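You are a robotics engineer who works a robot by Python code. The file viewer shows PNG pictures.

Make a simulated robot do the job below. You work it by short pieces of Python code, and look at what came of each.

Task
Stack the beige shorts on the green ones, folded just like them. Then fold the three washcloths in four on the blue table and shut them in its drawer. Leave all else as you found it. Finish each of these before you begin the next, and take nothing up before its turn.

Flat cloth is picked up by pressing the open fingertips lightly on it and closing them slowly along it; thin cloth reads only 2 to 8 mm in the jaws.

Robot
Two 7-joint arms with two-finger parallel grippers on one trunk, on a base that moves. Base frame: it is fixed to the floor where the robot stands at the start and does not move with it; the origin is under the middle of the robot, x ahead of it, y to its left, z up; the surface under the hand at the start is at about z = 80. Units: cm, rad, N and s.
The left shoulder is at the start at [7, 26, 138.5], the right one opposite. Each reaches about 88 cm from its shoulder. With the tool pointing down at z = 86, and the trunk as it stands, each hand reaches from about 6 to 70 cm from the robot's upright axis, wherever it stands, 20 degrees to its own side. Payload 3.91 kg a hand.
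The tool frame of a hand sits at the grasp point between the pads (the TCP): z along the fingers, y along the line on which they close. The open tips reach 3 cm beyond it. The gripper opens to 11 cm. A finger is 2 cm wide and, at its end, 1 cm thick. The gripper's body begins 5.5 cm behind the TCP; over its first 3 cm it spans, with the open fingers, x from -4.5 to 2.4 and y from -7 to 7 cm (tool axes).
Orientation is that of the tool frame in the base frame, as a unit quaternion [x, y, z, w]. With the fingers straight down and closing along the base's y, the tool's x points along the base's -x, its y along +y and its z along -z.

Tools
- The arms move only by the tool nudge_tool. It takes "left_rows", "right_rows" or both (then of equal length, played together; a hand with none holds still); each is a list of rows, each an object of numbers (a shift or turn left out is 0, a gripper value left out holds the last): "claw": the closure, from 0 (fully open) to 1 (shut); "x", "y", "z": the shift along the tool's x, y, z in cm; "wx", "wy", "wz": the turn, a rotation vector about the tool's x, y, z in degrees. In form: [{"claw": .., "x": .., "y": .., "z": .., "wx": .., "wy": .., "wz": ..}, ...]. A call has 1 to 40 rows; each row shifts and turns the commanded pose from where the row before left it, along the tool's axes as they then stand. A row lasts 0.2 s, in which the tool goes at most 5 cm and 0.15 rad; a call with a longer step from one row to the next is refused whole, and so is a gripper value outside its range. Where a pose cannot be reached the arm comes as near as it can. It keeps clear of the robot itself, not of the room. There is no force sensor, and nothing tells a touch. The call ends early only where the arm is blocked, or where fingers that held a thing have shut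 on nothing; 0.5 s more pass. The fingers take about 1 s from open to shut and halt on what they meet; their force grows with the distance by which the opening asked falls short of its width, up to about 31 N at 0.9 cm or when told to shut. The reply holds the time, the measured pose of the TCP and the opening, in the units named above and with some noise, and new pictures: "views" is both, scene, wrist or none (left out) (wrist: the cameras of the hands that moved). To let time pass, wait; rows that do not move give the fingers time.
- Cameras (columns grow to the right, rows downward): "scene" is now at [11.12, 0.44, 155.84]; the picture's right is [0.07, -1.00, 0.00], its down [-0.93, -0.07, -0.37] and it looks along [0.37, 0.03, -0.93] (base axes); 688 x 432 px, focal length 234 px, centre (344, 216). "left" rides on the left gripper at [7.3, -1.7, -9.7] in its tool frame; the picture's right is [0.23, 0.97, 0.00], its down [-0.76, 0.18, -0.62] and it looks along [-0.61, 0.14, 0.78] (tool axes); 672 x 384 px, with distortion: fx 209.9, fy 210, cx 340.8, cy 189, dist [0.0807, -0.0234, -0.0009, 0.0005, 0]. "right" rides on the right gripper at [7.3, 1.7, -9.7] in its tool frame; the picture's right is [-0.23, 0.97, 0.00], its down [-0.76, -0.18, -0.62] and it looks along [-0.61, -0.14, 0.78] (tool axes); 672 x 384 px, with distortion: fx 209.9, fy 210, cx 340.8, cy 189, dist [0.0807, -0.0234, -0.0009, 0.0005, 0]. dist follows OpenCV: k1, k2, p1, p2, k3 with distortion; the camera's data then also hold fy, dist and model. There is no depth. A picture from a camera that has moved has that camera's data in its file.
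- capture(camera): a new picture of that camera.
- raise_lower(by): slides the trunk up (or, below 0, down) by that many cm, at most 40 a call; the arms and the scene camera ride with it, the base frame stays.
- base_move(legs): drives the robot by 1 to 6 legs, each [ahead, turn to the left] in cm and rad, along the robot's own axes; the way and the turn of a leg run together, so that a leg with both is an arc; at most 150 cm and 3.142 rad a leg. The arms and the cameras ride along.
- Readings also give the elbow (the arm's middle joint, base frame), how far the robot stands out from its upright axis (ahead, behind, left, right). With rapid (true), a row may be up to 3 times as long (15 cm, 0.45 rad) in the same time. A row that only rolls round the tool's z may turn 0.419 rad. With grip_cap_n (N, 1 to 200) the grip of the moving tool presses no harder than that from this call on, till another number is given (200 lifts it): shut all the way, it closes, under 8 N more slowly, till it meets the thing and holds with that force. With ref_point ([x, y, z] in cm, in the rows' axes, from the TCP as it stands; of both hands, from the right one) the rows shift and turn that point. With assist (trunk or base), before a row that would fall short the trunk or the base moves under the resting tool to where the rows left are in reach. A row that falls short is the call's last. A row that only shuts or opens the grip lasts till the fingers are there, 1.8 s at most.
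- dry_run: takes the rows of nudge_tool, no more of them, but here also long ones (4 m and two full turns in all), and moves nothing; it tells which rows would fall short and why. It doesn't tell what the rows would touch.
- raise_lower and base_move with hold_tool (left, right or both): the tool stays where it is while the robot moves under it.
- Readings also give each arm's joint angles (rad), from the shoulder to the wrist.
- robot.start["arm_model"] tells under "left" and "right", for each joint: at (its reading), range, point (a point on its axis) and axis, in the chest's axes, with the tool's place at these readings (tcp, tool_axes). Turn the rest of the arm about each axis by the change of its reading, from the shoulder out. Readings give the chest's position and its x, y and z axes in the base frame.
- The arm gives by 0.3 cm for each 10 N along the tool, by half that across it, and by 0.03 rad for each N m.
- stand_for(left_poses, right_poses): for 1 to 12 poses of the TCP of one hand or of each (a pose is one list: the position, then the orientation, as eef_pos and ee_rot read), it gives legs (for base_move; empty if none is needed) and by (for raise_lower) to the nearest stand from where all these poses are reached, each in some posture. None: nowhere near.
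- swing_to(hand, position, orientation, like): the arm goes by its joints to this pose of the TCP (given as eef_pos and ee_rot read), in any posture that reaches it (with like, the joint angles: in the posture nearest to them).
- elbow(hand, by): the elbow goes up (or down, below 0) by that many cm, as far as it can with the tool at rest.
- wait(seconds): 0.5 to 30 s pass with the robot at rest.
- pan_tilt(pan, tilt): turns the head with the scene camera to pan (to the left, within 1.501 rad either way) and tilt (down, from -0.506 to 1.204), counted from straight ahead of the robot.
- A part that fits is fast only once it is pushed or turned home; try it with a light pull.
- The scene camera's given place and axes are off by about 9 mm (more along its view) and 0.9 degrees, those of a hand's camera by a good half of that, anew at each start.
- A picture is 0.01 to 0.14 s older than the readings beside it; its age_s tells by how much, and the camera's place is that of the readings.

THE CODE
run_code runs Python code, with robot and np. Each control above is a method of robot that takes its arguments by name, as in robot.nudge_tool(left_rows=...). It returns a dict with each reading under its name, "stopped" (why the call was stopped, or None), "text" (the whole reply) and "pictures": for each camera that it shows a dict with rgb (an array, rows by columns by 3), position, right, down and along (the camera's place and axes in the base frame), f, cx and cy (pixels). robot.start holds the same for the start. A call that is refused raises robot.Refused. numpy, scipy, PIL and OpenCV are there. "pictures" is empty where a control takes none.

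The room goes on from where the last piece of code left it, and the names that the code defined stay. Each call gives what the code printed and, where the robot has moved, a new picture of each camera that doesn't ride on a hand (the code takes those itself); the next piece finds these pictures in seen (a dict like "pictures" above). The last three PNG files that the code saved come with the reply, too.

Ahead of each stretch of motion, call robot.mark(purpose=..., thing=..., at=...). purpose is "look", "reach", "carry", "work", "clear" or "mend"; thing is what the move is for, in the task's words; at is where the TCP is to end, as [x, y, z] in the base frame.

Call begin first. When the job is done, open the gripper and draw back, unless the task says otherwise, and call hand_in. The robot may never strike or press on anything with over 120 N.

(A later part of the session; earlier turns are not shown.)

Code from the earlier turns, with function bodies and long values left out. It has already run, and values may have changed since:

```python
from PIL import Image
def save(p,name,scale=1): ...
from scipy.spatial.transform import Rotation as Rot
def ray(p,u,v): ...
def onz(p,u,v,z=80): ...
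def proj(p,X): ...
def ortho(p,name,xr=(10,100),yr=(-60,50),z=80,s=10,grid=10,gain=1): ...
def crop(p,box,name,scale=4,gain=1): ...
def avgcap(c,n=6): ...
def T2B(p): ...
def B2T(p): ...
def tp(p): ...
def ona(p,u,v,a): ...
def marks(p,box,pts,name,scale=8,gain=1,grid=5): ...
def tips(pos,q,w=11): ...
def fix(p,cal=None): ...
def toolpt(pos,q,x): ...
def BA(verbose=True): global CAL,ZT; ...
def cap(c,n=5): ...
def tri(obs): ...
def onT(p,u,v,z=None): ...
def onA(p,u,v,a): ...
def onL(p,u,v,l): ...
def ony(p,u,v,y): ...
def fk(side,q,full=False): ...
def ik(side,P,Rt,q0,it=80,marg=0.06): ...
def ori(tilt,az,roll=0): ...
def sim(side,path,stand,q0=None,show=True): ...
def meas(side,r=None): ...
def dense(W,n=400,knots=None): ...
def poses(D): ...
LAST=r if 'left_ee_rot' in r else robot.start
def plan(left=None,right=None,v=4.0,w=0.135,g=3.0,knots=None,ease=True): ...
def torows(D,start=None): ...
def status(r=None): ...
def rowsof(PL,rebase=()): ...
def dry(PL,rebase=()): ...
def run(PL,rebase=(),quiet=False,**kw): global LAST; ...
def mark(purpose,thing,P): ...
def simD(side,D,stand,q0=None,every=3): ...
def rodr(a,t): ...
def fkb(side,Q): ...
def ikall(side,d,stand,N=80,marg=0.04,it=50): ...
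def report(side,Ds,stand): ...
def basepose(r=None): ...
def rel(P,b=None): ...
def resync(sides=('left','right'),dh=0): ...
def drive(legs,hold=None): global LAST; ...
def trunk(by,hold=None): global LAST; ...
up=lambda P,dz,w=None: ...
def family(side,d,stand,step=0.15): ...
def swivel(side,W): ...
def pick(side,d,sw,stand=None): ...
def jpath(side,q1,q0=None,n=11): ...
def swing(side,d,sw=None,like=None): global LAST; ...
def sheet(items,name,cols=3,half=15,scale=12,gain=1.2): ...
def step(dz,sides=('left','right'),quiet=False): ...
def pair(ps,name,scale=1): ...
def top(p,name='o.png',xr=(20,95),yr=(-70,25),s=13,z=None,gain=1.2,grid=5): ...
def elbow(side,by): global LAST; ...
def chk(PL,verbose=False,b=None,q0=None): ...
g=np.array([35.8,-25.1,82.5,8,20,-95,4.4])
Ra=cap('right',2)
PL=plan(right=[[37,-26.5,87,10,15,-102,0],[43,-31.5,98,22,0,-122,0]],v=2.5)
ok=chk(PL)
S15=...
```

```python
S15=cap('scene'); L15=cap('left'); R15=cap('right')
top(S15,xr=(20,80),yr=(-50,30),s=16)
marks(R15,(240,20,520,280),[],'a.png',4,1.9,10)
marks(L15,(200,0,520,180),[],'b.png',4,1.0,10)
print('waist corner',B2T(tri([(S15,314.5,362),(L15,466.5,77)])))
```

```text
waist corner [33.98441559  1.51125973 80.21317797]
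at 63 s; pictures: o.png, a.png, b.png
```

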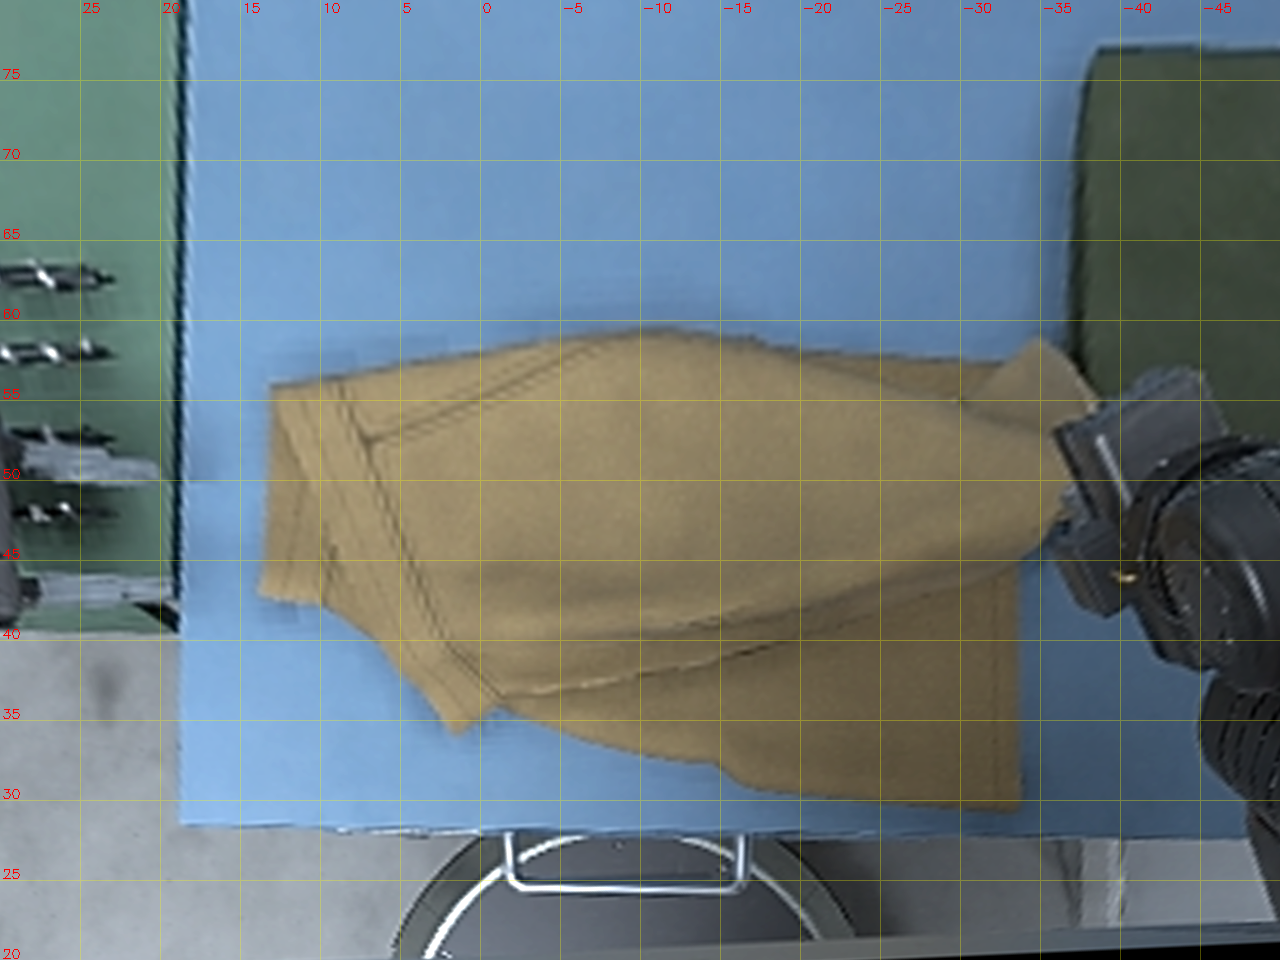

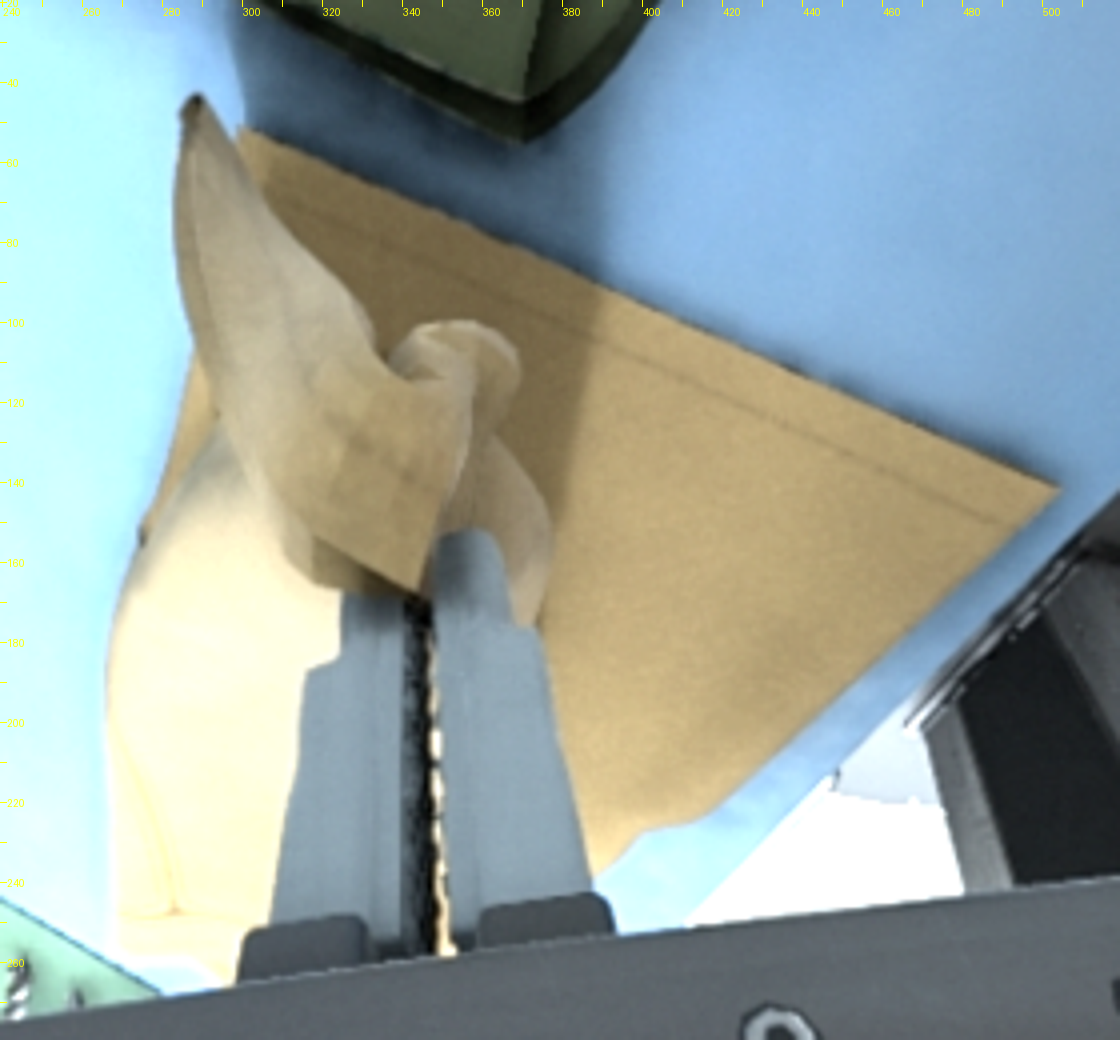

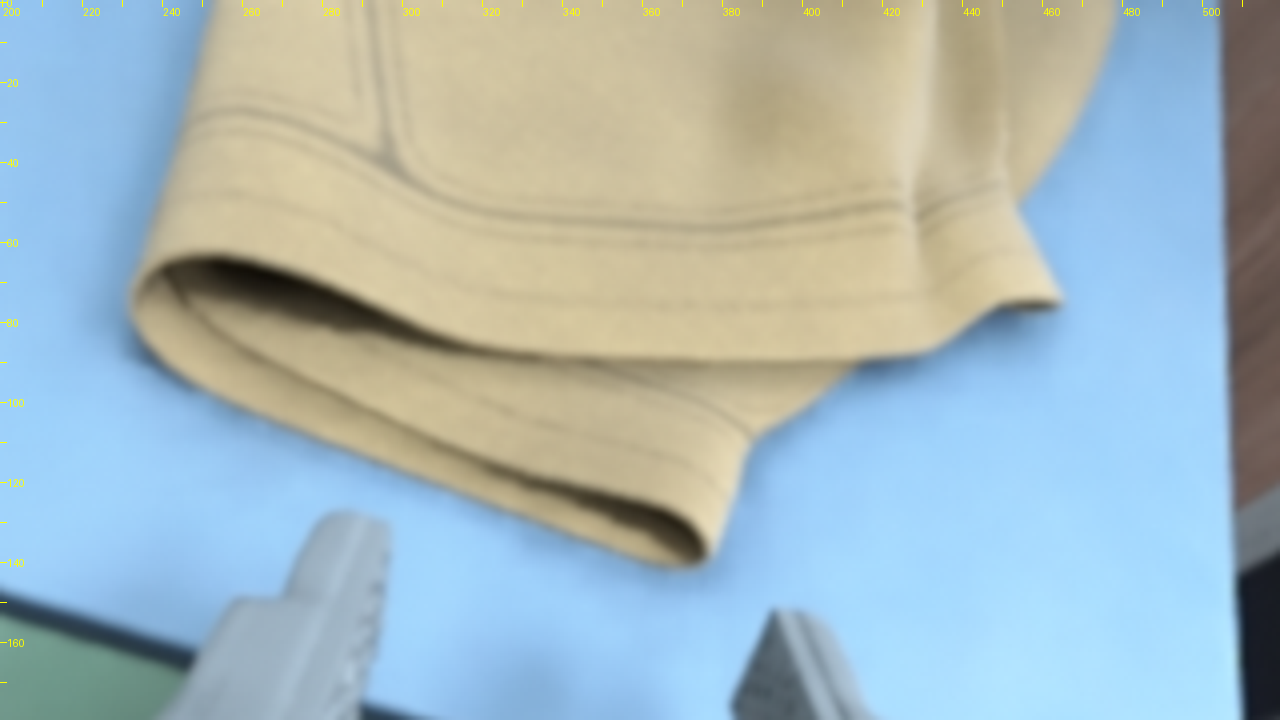

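```python
pL=np.array([35.1,1.3,85,6,0,90,6])
family('left',pL,basepose())
q,s=pick('left',pL,30); print(q.round(2),s); jpath('left',q)
```

```text
left [35.  1. 85.  6.  0. 90.]
  sw -27 [-0.27 -0.21 -0.08  1.96 -1.43 -1.79 -0.19] elb [  8.   8. 105.]
  sw -15 [-0.26 -0.04 -0.3   2.   -1.03 -1.73 -0.33] elb [  8.  14. 104.]
  sw   0 [-0.2   0.17 -0.63  2.03 -0.37 -1.69 -0.6 ] elb [  9.  21. 104.]
  sw  15 [-0.04  0.31 -1.02  2.03  0.34 -1.69 -0.91] elb [ 14.  26. 105.]
  sw  30 [ 0.19  0.35 -1.43  2.    1.02 -1.73 -1.19] elb [ 21.  27. 106.]
  sw  43 [ 0.37  0.32 -1.71  1.96  1.43 -1.79 -1.33] elb [ 27.  26. 107.]
  sw  95 [ 0.92  0.19 -1.93  1.96 -1.43 -0.88  1.81] elb [ 44.  22. 118.]
  sw 103 [ 1.01  0.14 -2.08  1.98 -1.3  -0.84  1.85] elb [ 46.  20. 120.]
  sw 120 [ 1.17  0.01 -2.33  2.   -1.05 -0.76  1.94] elb [ 49.  16. 125.]
[ 0.2   0.35 -1.44  2.    1.04 -1.73 -1.2 ] 30.792465991376034
tip [45.6 18.4 84.5] cam [46.4 25.9 98.7] wr [43.4 37.  95.9] elb [ 29.2  45.8 122.1]
tip [48.1 14.2 82.9] cam [47.9 21.2 97.4] wr [43.1 31.8 95.1] elb [ 29.3  44.3 120. ]
tip [50.6 10.6 82.3] cam [49.4 17.3 96.9] wr [42.4 26.7 94.9] elb [ 29.2  42.7 118.1]
tip [52.7  7.8 82.6] cam [50.6 14.5 97. ] wr [41.4 21.9 95.2] elb [ 28.9  41.  116.1]
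tip [54.   5.9 83.2] cam [51.1 12.9 97.4] wr [40.3 17.4 96. ] elb [ 28.4  39.2 114.2]
tip [54.3  5.  83.8] cam [50.8 12.2 97.8] wr [39.  13.4 97.2] elb [ 27.7  37.4 112.5]
tip [53.3  4.7 84.2] cam [49.3 12.2 97.9] wr [37.7  9.9 98.8] elb [ 26.8  35.5 110.8]
tip [50.8  4.6 84.2] cam [46.5 12.4 97.7] wr [ 36.4   6.9 100.7] elb [ 25.8  33.5 109.3]
tip [46.8  4.2 84.1] cam [42.5 12.2 97.4] wr [ 35.2   4.5 102.7] elb [ 24.6  31.4 107.9]
tip [41.5  3.2 84.1] cam [37.5 11.3 97.5] wr [ 33.9   2.7 104.8] elb [ 23.2  29.3 106.6]
tip [35.1  1.3 85. ] cam [32.   9.6 98.4] wr [ 32.8   1.3 106.9] elb [ 21.8  27.1 105.6]
at 63 s; pictures: none, as the robot has not moved
```

```python
PL=plan(left=[[44,15,88,50,-76,160,6],[39,7,91,32,-55,115,6]],w=0.14); ok=chk(PL)
mark('mend','beige shorts',[35.1,1.3,80.3,6,0,90,4])
if ok and 'every row' in dry(PL)['text']:
    run(PL); q,s=pick('left',pL,15); jpath('left',q)
```

```text
left n 13 err 0.0 elbow l 45..49 (end 45) zmin 120 wrist lmin 17 amax 43 cam zmin 98.7 j2min 0.91 qend [ 0.6   0.91 -1.6   2.23 -0.32 -0.81 -0.99]
rows 13
every row is in reach
left tip [39.02  6.82 91.09] err [ 0.02 -0.18  0.09] rot [ 0.3 -0.3  0. ] w 5.82 elb [ 28.  45. 120.] q [ 0.61  0.9  -1.61  2.23 -0.32 -0.83 -1.  ]
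right tip [ 42.98 -31.47  97.99] err [-0.02  0.03 -0.01] rot [ 0.1  0.2 -0.1] w 0.32 elb [ 10. -46. 105.] q [-0.27  0.3  -0.34  2.46  0.03 -1.77 -1.67]
base [ 9.1 -9.5] 2.6 chest z 141.39 t 65.5 stopped None
tip [39.   6.8 91.1] cam [ 42.5  16.1 103.8] wr [ 32.2  16.3 109.8] elb [ 27.9  45.  120.1]
tip [40.6  5.2 90.9] cam [ 42.8  15.  103.5] wr [ 32.4  14.1 109.3] elb [ 27.6  43.4 117.9]
tip [41.9  3.9 90.7] cam [ 42.8  14.  103.2] wr [ 32.6  12.  109. ] elb [ 26.9  41.7 115.8]
tip [42.8  2.9 90.4] cam [ 42.5  13.3 102.7] wr [ 32.8  10.  108.7] elb [ 26.1  40.  113.8]
tip [43.2  2.2 90. ] cam [ 41.9  12.6 102.2] wr [ 32.9   8.2 108.5] elb [ 24.9  38.1 111.9]
tip [43.3  1.8 89.4] cam [ 41.   12.1 101.6] wr [ 33.    6.6 108.3] elb [ 23.6  36.2 110.2]
tip [42.8  1.6 88.7] cam [ 39.8  11.7 100.9] wr [ 33.    5.1 108.1] elb [ 22.1  34.2 108.6]
tip [41.7  1.6 87.8] cam [ 38.3  11.2 100.2] wr [ 33.    3.8 107.9] elb [ 20.3  32.2 107.3]
tip [40.1  1.6 86.8] cam [36.4 10.8 99.6] wr [ 33.    2.8 107.7] elb [ 18.5  30.1 106.1]
tip [37.9  1.5 85.9] cam [34.3 10.2 98.9] wr [ 33.    1.9 107.3] elb [ 16.5  27.9 105.2]
tip [35.1  1.3 85. ] cam [32.   9.6 98.4] wr [ 32.8   1.3 106.9] elb [ 14.4  25.8 104.6]
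at 66 s; pictures: scene
```

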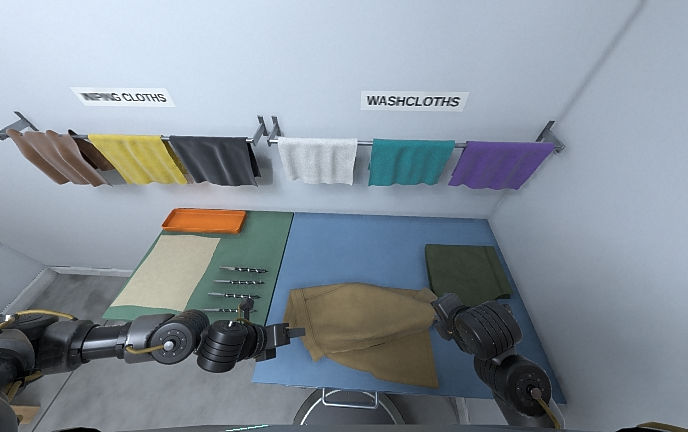

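```python
L16a=cap('left',3)
pL[2]=84
swing('left',pL,15)
L16=cap('left')
Xc=T2B([33.98,1.51,80.21])
marks(L16,(230,30,470,220),[proj(fix(L16),Xc)],'a.png',5,1.2,10)
ortho(tp(fix(L16)),'o.png',xr=(26,46),yr=(-10,14),s=40,z=80.3,grid=2)
```

```text
left tip [35.14  1.32 84.01] err [0.04 0.02 0.01] rot [-0.2  0.1  0. ] w 5.82 elb [ 14.  26. 104.] q [-0.05  0.31 -1.02  2.    0.4  -1.65 -0.96]
right tip [ 43.   -31.5   97.96] err [-0.   -0.   -0.04] rot [ 0.1  0.2 -0.1] w 0.32 elb [ 10. -46. 106.] q [-0.27  0.3  -0.33  2.46  0.03 -1.76 -1.67]
base [ 9.1 -9.5] 2.6 chest z 141.41 t 67.5 stopped None
at 68 s; pictures: scene, a.png, o.png
```

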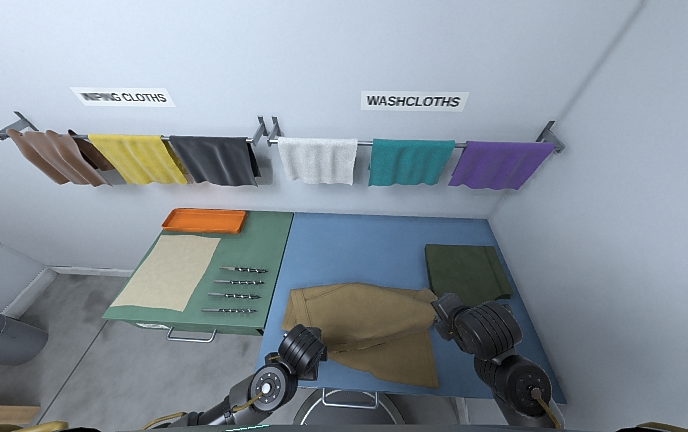

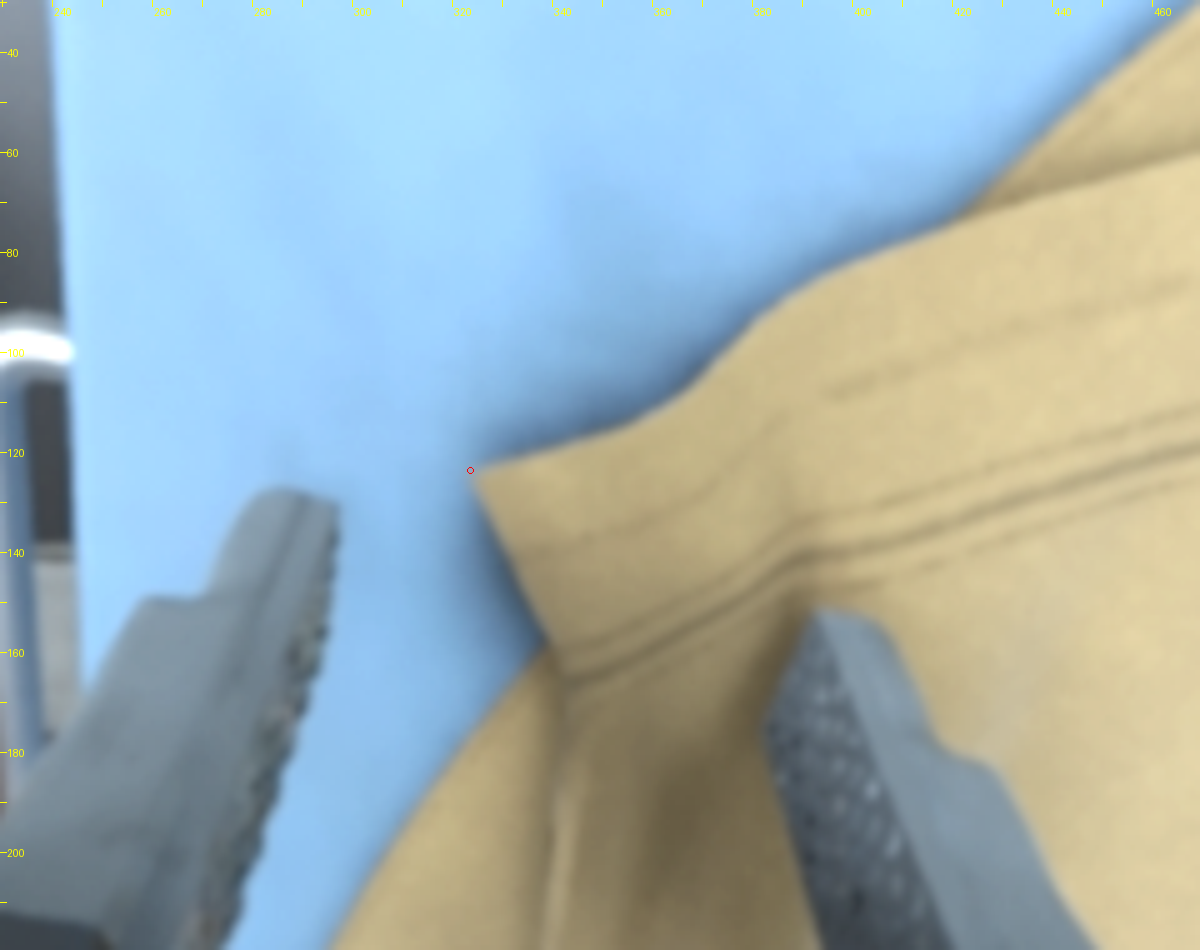

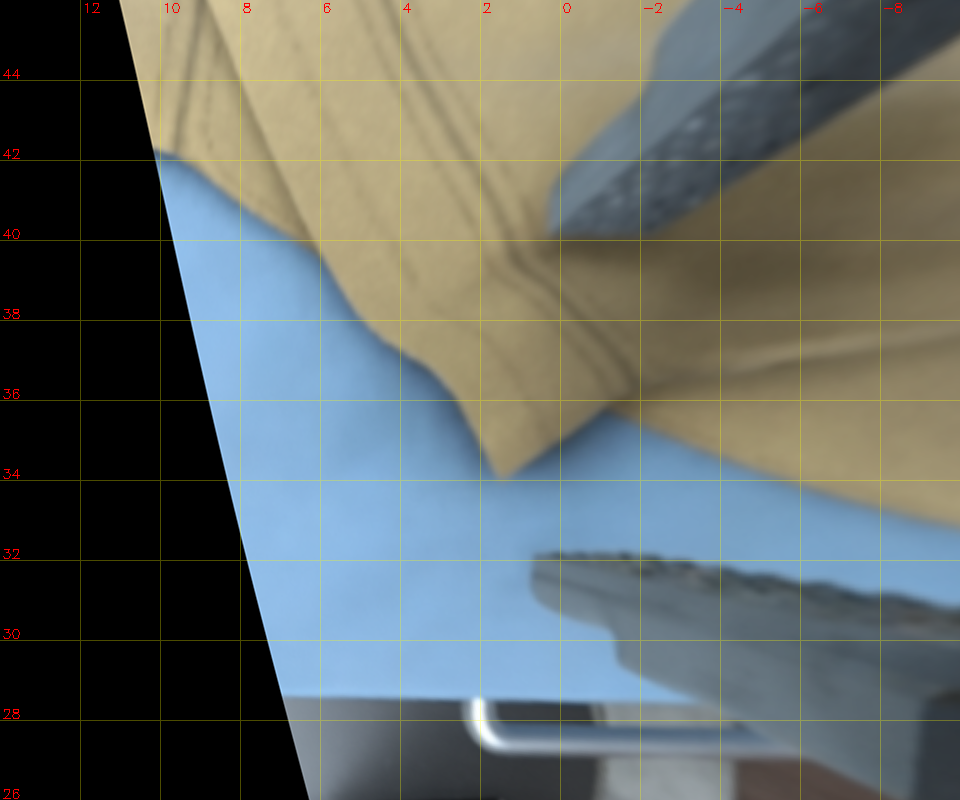

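```python
g=np.array([34.95,1.4,80.2,6,0,90,3.6])
run(plan(left=[up(g,1.5),g],v=2))
La=cap('left',2)
g2=g.copy(); g2[0]+=1.6; g2[6]=0
run(plan(left=[g2],g=0.7,ease=False))
Lb=cap('left',2)
a=marks(La,(260,80,440,220),[],None,3.7,1.1,0); b=marks(Lb,(260,80,440,220),[],None,3.7,1.1,0)
im=Image.new('RGB',(a.width*2,a.height)); im.paste(a,(0,0)); im.paste(b,(a.width,0)); im.save('a.png')
```

```text
left tip [34.94  1.36 80.28] err [-0.01 -0.04  0.08] rot [-0.2  0.2  0. ] w 3.62 elb [ 12.  24. 104.] q [-0.11  0.26 -0.95  1.88  0.39 -1.53 -1.03]
right tip [ 42.96 -31.53  97.99] err [-0.04 -0.03 -0.01] rot [ 0.1  0.2 -0.1] w 0.32 elb [ 10. -46. 106.] q [-0.27  0.3  -0.33  2.46  0.03 -1.76 -1.67]
base [ 9.1 -9.5] 2.6 chest z 141.42 t 68.3 stopped None
left tip [36.5   1.37 80.35] err [-0.05 -0.03  0.15] rot [-0.2 -0.2 -0.1] w 0.28 elb [ 12.  23. 104.] q [-0.1   0.24 -0.9   1.86  0.37 -1.53 -1.06]
right tip [ 42.94 -31.52  97.98] err [-0.06 -0.02 -0.02] rot [ 0.1  0.2 -0.1] w 0.32 elb [ 10. -46. 106.] q [-0.27  0.3  -0.33  2.46  0.03 -1.76 -1.67]
base [ 9.1 -9.5] 2.6 chest z 141.41 t 70.0 stopped None
at 70 s; pictures: scene, a.png
```

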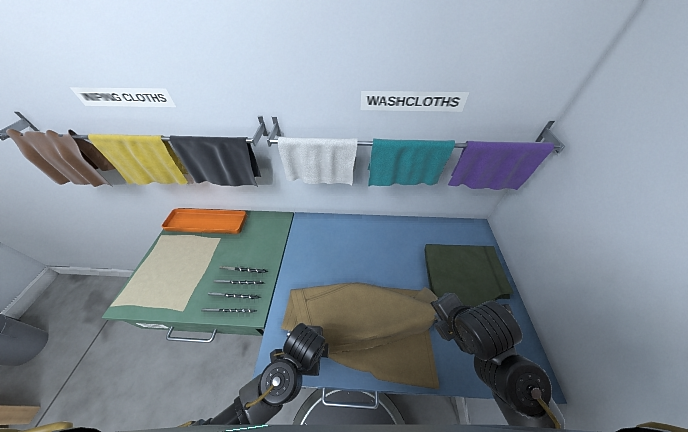

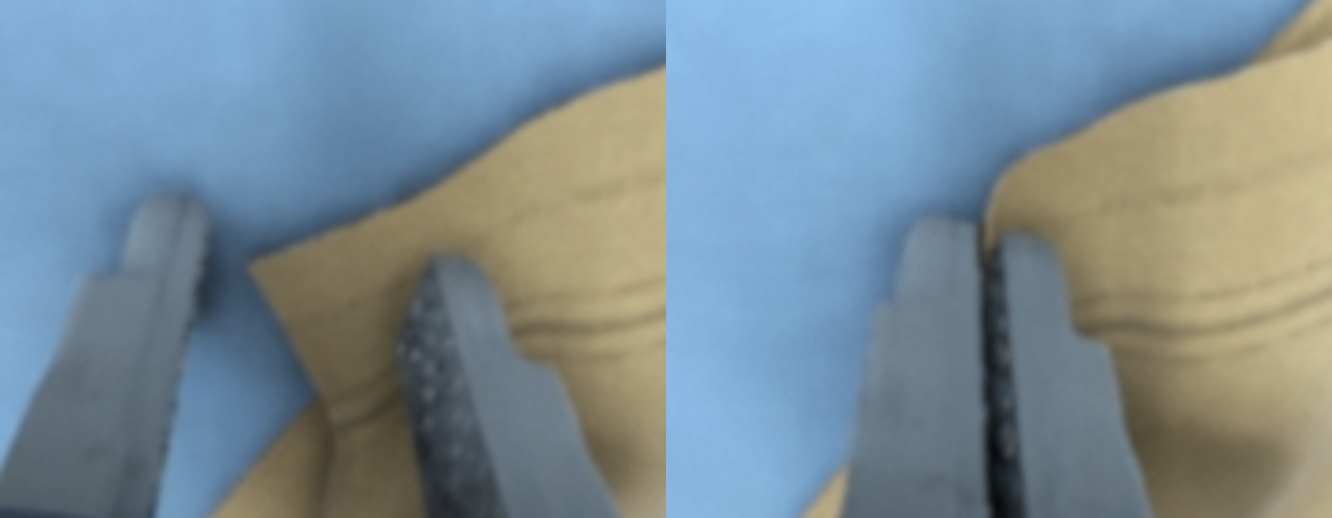

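```python
s_=np.array([0,0.83,0.55]); s_/=np.linalg.norm(s_); h_=np.array([-0.56,0.64,-0.53]); h_-=s_*(h_@s_); h_/=np.linalg.norm(h_)
Rm=np.stack([[0,-1,0],[-1,0,0],[0,0,-1]],1)@np.stack([s_,h_,np.cross(s_,h_)],0)
Rid=Rm@ori(8,20,-95)
for t,az in [(0,0),(30,90),(45,90),(45,60),(45,30),(25,130)]:
    m=[np.degrees(Rot.from_matrix(ori(t,az,r)@Rid.T).magnitude()) for r in range(-270,90,5)]; i=int(np.argmin(m)); print(t,az,'roll',-270+5*i,round(m[i]))
WL=[[40,5,85,8,0,90,0],[52,11,93,10,0,90,0],[61.5,12,97,12,0,90,0],[60,12,93.5,14,0,90,0]]
WR=[[45,-32,99,26,5,-122,0],[53,-33,105,38,15,-125,0],[60,-33,109,45,20,-130,0],[57,-33,104.5,45,20,-130,0]]
PL=plan(left=WL,right=WR,v=3); chk(PL,2); dry(PL)
print(np.linalg.norm(PL['left'][:,:3]-PL['right'][:,:3],axis=1).round(1))
```

```text
0 0 roll -235 127
30 90 roll -110 105
45 90 roll -100 94
45 60 roll -105 109
45 30 roll -110 129
25 130 roll -100 102
left n 14 err 0.0 elbow l 18..24 (end 18) zmin 104 wrist lmin 1 amax 56 cam zmin 93.6 j2min 0.06 qend [ 0.24  0.06 -0.34  1.77  0.37 -1.76 -1.64]
   [37.  1. 80.  6.  0. 90.  0.] [-0.1   0.23 -0.9   1.85  0.37 -1.53 -1.06] [ 12.  23. 104.]
   [39.  4. 83.  7.  0. 90.  0.] [-0.09  0.27 -0.83  1.95  0.36 -1.61 -1.11] [ 13.  24. 104.]
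   [42.  7. 87.  9.  0. 90.  0.] [-0.07  0.24 -0.69  2.02  0.36 -1.7  -1.25] [ 14.  24. 104.]
   [47.  9. 90.  9.  0. 90.  0.] [-0.01  0.19 -0.55  2.02  0.37 -1.79 -1.4 ] [ 17.  22. 104.]
   [52. 11. 93. 10.  0. 90.  0.] [ 0.1   0.15 -0.45  1.98  0.37 -1.86 -1.51] [ 21.  21. 104.]
   [57. 12. 95. 11.  0. 90.  0.] [ 0.23  0.1  -0.39  1.88  0.37 -1.89 -1.58] [ 26.  20. 105.]
   [61. 12. 96. 13.  0. 90.  0.] [ 0.31  0.06 -0.34  1.77  0.37 -1.85 -1.63] [ 29.  19. 106.]
   [60. 12. 94. 14.  0. 90.  0.] [ 0.24  0.06 -0.34  1.77  0.37 -1.76 -1.64] [ 26.  18. 105.]
right n 14 err 2.4 elbow l -52..-24 (end -52) zmin 104 wrist lmin -37 amax 45 cam zmin 111.8 j2min -0.34 qend [ 0.21  0.53 -0.83  2.39  1.41 -1.57 -2.94]
   [  43.  -32.   98.   22.    0. -122.    0.] [-0.27  0.28 -0.32  2.45  0.01 -1.76 -1.68] [ 10. -45. 105.]
   [  44.  -32.   99.   24.    3. -122.    0.] [-0.29  0.2  -0.23  2.45  0.01 -1.72 -1.85] [  9. -43. 105.]
   [  46.  -32.  100.   28.    7. -122.    0.] [-0.28 -0.03 -0.02  2.45  0.02 -1.68 -2.23] [  9. -35. 104.]
   [  49.  -33.  102.   33.   11. -123.    0.] [-0.17 -0.33  0.24  2.45  0.02 -1.69 -2.69] [ 13. -24. 105.]
   [  53.  -33.  105.   38.   15. -125.    0.] [-0.07 -0.29  0.2   2.45  0.25 -1.74 -2.94] [ 17. -25. 105.]
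   [  57.  -33.  107.   42.   18. -127.    0.] [ 0.23  0.52 -0.74  2.42  1.41 -1.69 -2.94] [ 27. -52. 109.]
   [  60.  -33.  108.   45.   20. -130.    0.] [ 0.32  0.54 -0.8   2.37  1.41 -1.69 -2.94] [ 30. -52. 110.]
   [  57.  -33.  104.   45.   20. -130.    0.] [ 0.21  0.53 -0.83  2.39  1.41 -1.57 -2.94] [ 27. -52. 109.]
rows 14
right hand would fall short: row 11, 12, 13 (row 11: joint 5, 7 at its end (1 is at the shoulder); short by 1.2 cm and 0.035 rad; another posture of the arm reaches the last pose; with assist the robot looks for a place from which the rows are in reach)
[38.  38.3 39.1 40.  41.2 42.4 43.6 44.7 45.5 45.9 46.2 46.4 46.5 46.4
 46.4]
at 70 s; pictures: scene
```

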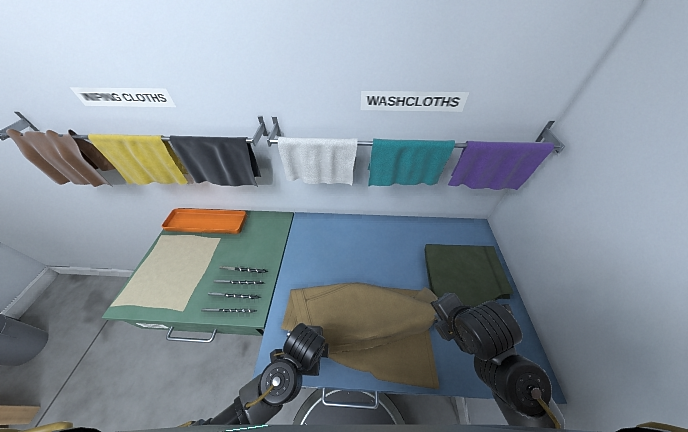

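```python
WL=[[40,5,85,8,0,90,0],[52,11,93,10,0,90,0],[61.5,12,97,12,0,90,0],[60,12,93.5,14,0,90,0]]
WR=[[46,-32,99,22,0,-122,0],[54,-33,105,25,0,-122,0],[60,-33,109,28,0,-122,0],[57.5,-33,104.5,26,0,-122,0]]
PL=plan(left=WL,right=WR,v=3); ok=chk(PL,2)
if ok and 'every row' in dry(PL)['text']:
    mark('mend','beige shorts',WR[-1])
    run(PL)
    S17=cap('scene'); pair([cap('left',2),cap('right',2)],'a.png'); marks(S17,(260,220,470,400),[],'b.png',6,1.3,10)
```

```text
left n 14 err 0.0 elbow l 18..24 (end 18) zmin 104 wrist lmin 1 amax 57 cam zmin 93.6 j2min 0.06 qend [ 0.24  0.06 -0.34  1.77  0.38 -1.75 -1.64]
   [37.  1. 80.  6.  0. 90.  0.] [-0.1   0.23 -0.9   1.85  0.37 -1.53 -1.06] [ 12.  23. 104.]
   [39.  4. 83.  7.  0. 90.  0.] [-0.09  0.27 -0.83  1.95  0.36 -1.61 -1.11] [ 13.  24. 104.]
   [42.  7. 87.  9.  0. 90.  0.] [-0.07  0.24 -0.69  2.02  0.36 -1.7  -1.25] [ 14.  24. 104.]
   [47.  9. 90.  9.  0. 90.  0.] [-0.01  0.19 -0.55  2.02  0.37 -1.79 -1.4 ] [ 17.  22. 104.]
   [51. 11. 93. 10.  0. 90.  0.] [ 0.09  0.15 -0.45  1.98  0.37 -1.86 -1.51] [ 21.  21. 104.]
   [57. 12. 95. 11.  0. 90.  0.] [ 0.22  0.1  -0.39  1.88  0.37 -1.89 -1.58] [ 25.  20. 105.]
   [61. 12. 97. 13.  0. 90.  0.] [ 0.32  0.06 -0.34  1.77  0.37 -1.85 -1.63] [ 29.  19. 106.]
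   [60. 12. 94. 14.  0. 90.  0.] [ 0.24  0.06 -0.34  1.77  0.38 -1.75 -1.64] [ 26.  18. 105.]
right n 14 err 1.1 elbow l -58..-42 (end -50) zmin 104 wrist lmin -35 amax 49 cam zmin 111.8 j2min 0.20 qend [ 0.27  0.45 -0.6   2.25  0.71 -1.93 -2.07]
   [  43.  -32.   98.   22.    0. -122.    0.] [-0.27  0.28 -0.32  2.45  0.01 -1.76 -1.68] [ 10. -45. 105.]
   [  45.  -32.   99.   22.    0. -122.    0.] [-0.23  0.25 -0.29  2.44  0.05 -1.79 -1.76] [ 12. -44. 105.]
   [  48.  -32.  100.   22.    0. -122.    0.] [-0.14  0.22 -0.26  2.41  0.12 -1.85 -1.86] [ 15. -43. 104.]
   [  51.  -33.  102.   23.    0. -122.    0.] [-0.04  0.2  -0.24  2.4   0.15 -1.92 -1.93] [ 19. -42. 104.]
   [  54.  -33.  105.   25.    0. -122.    0.] [ 0.42  0.67 -1.01  2.37  0.97 -1.95 -1.91] [ 32. -56. 113.]
   [  57.  -33.  107.   26.    0. -122.    0.] [ 0.82  0.74 -1.5   2.33  1.41 -1.95 -1.98] [ 40. -58. 121.]
   [  60.  -33.  108.   28.    0. -122.    0.] [ 0.78  0.7  -1.37  2.27  1.41 -1.95 -2.09] [ 40. -57. 120.]
   [  58.  -33.  104.   26.    0. -122.    0.] [ 0.27  0.45 -0.6   2.25  0.71 -1.93 -2.07] [ 29. -50. 108.]
rows 14
every row is in reach
left tip [60.09 11.96 93.56] err [ 0.09 -0.04  0.06] rot [-0.5  0.1 -0.3] w 0.28 elb [ 26.  18. 105.] q [ 0.23  0.04 -0.3   1.78  0.32 -1.76 -1.62]
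right tip [ 57.55 -32.94 104.44] err [ 0.05  0.06 -0.06] rot [ 0.1  0.  -0.1] w 0.29 elb [ 24. -37. 104.] q [ 0.12  0.06 -0.09  2.26  0.04 -1.92 -2.02]
base [ 9.1 -9.5] 2.6 chest z 141.38 t 73.3 stopped None
at 74 s; pictures: scene, a.png, b.png
```

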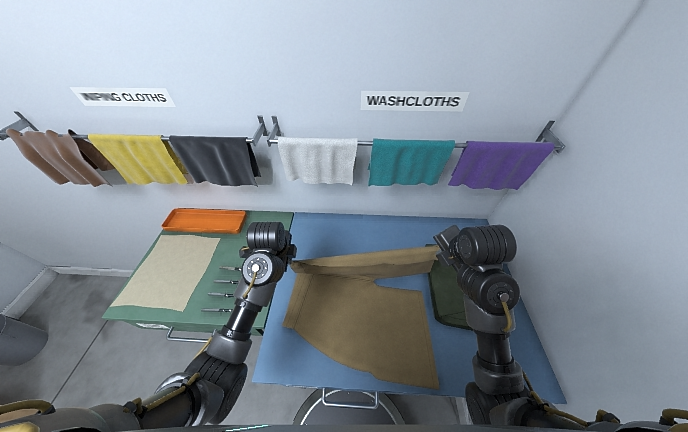

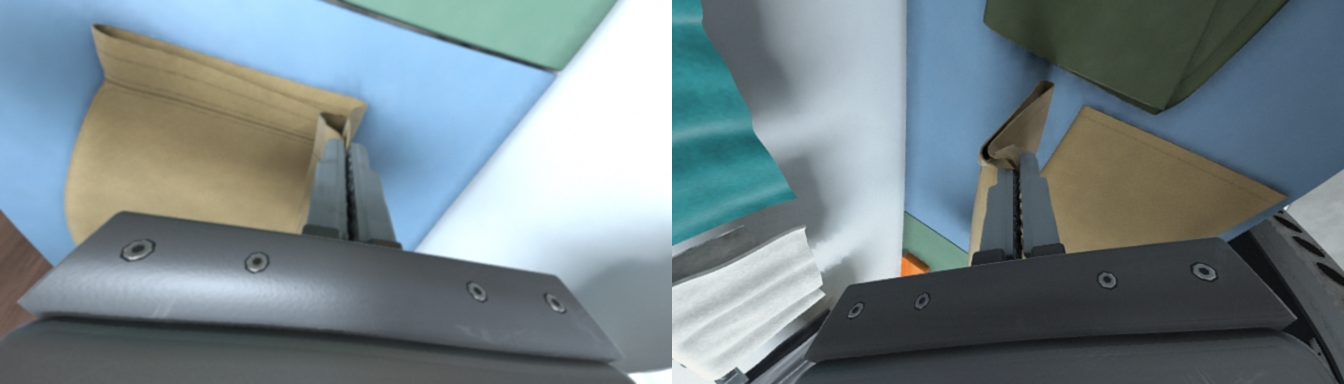

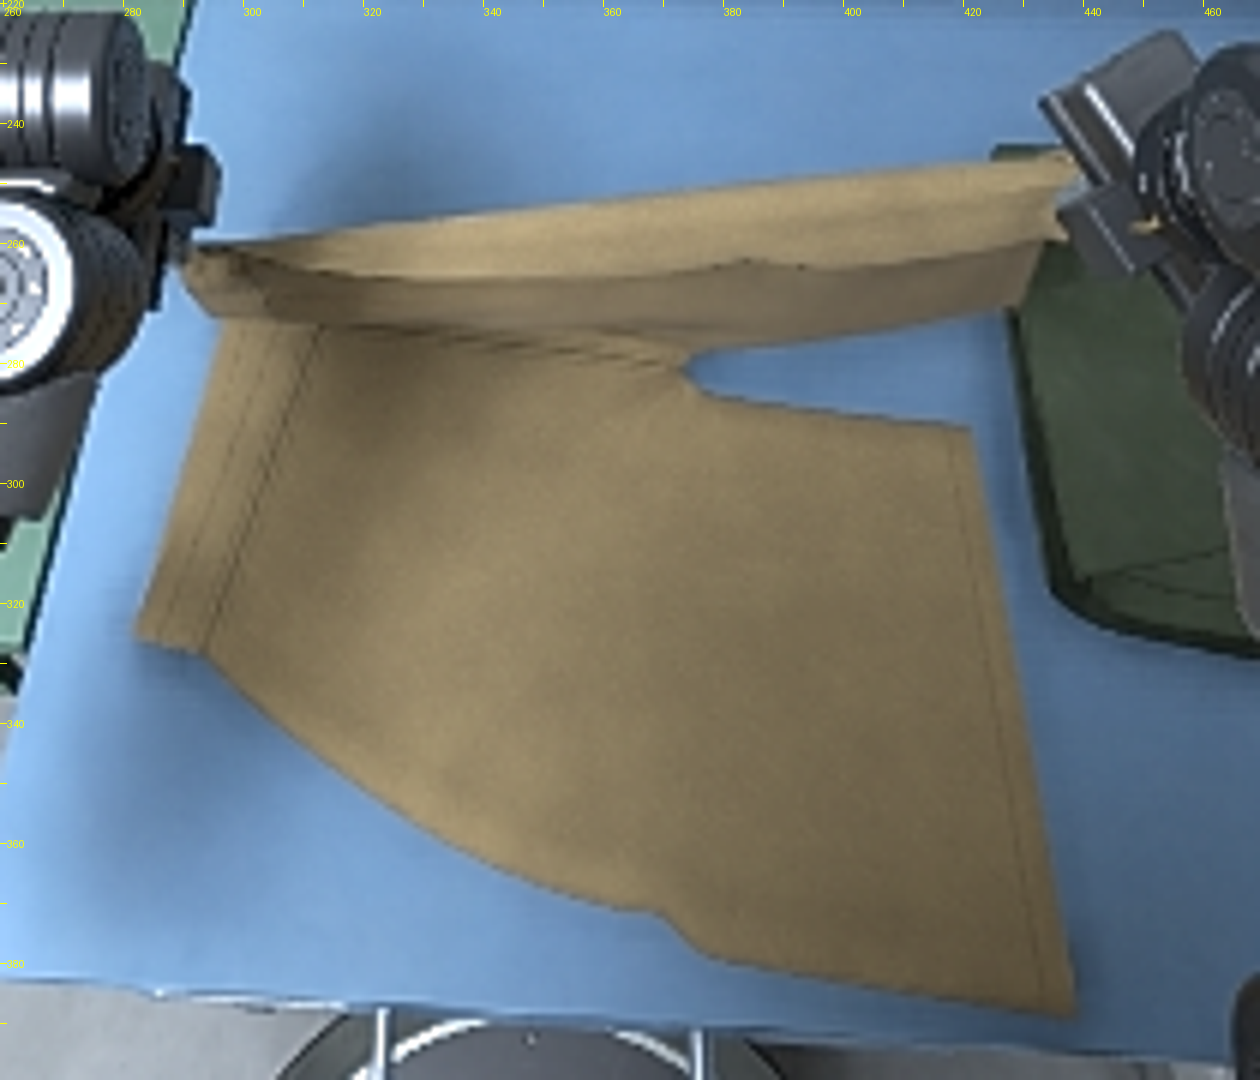

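```python
L17=cap('left'); R17=cap('right')
marks(R17,(260,60,440,270),[],'a.png',5,1.9,10)
marks(L17,(260,70,420,240),[],'b.png',5,1.1,10)
top(S17,xr=(20,80),yr=(-50,30),s=16)
print('inner hem',B2T(tri([(S17,429,270.5),(R17,376,81)])))
```

```text
inner hem [ 62.11019633 -35.49933242  86.43707593]
at 74 s; pictures: a.png, b.png, o.png
```

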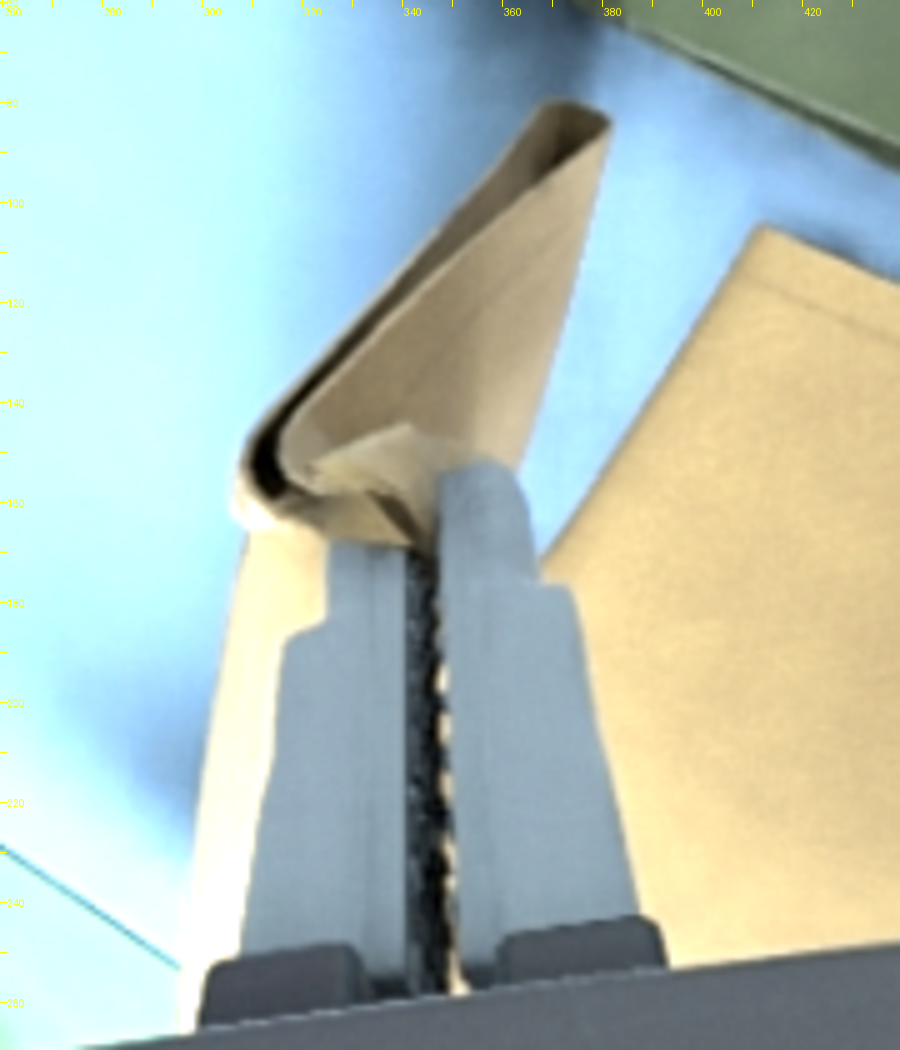

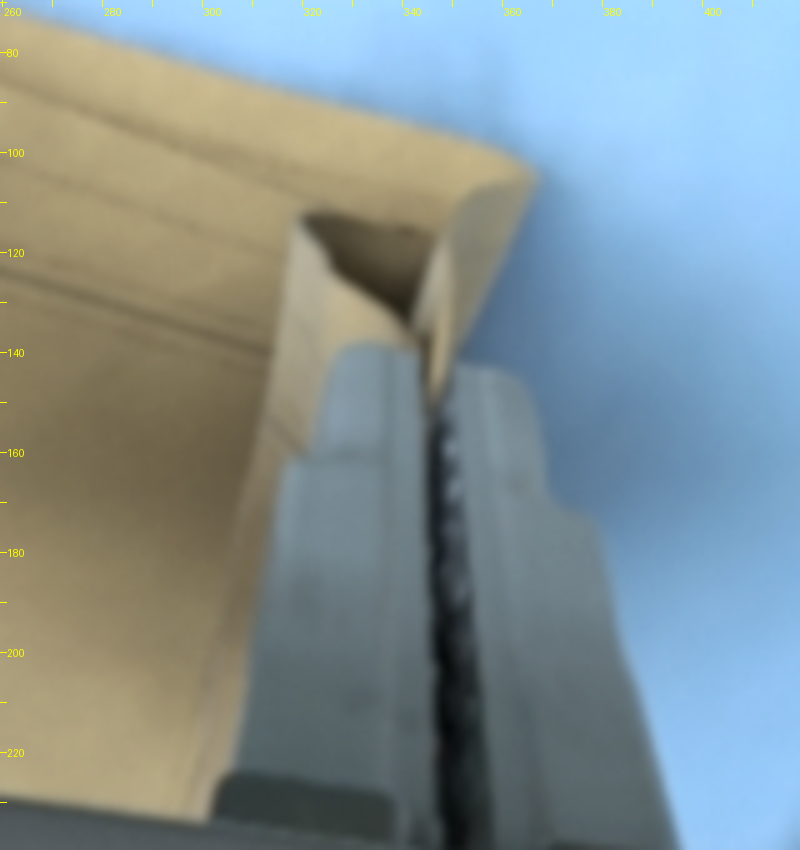

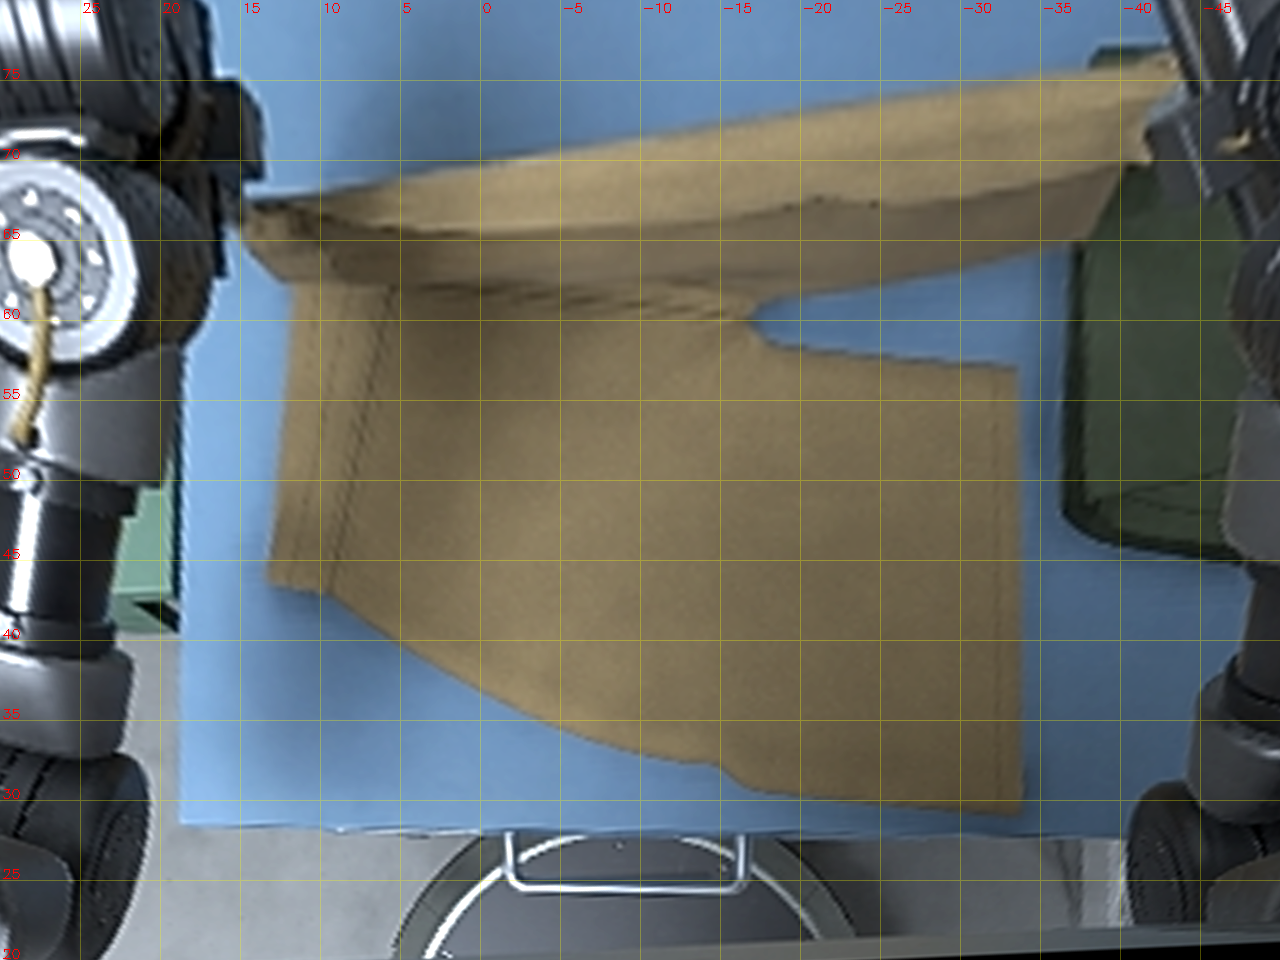

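```python
WL=[[53.5,11.7,91,20,0,90,0],[48.8,11.4,86.5,28,0,90,0],[46.2,11.2,83,32,0,90,0]]
WR=[[46,-32.9,98.5,20,2,-120,0],[37.5,-32.8,90.5,14,5,-117,0],[31.8,-32.8,84,12,8,-114,0]]
PL=plan(left=WL,right=WR,v=2.6); ok=chk(PL)
print(np.linalg.norm(PL['left'][:,:3]-PL['right'][:,:3],axis=1).round(1))
if ok and 'every row' in dry(PL)['text']:
    mark('mend','beige shorts',[30.4,-32.8,82.3,12,8,-114,0])
    run(PL)
    S18=cap('scene'); pair([cap('left',2),cap('right',2)],'a.png'); top(S18,xr=(20,80),yr=(-50,30),s=16)
```

```text
left n 14 err 0.0 elbow l 18..26 (end 26) zmin 104 wrist lmin 11 amax 55 cam zmin 93.7 j2min 0.05 qend [-0.24  0.29 -0.61  1.91  0.47 -1.04 -1.4 ]
right n 14 err 0.0 elbow l -41..-37 (end -41) zmin 104 wrist lmin -35 amax 48 cam zmin 97.8 j2min 0.06 qend [-0.63  0.14 -0.16  2.19  0.03 -1.34 -1.9 ]
[46.4 46.3 46.2 46.1 46.  45.9 45.8 45.8 45.7 45.7 45.8 45.9 46.  46.2
 46.3]
rows 14
every row is in reach
left tip [46.18 11.22 82.98] err [-0.02  0.02 -0.02] rot [-0.   0.1 -0.3] w 0.28 elb [  7.  25. 105.] q [-0.25  0.27 -0.58  1.92  0.45 -1.04 -1.42]
right tip [ 31.77 -32.68  83.98] err [-0.03  0.12 -0.02] rot [ 0.  -0.1 -0. ] w 0.29 elb [ -3. -42. 109.] q [-0.63  0.16 -0.18  2.19  0.03 -1.34 -1.87]
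base [ 9.1 -9.5] 2.6 chest z 141.37 t 77.6 stopped None
at 78 s; pictures: scene, a.png, o.png
```

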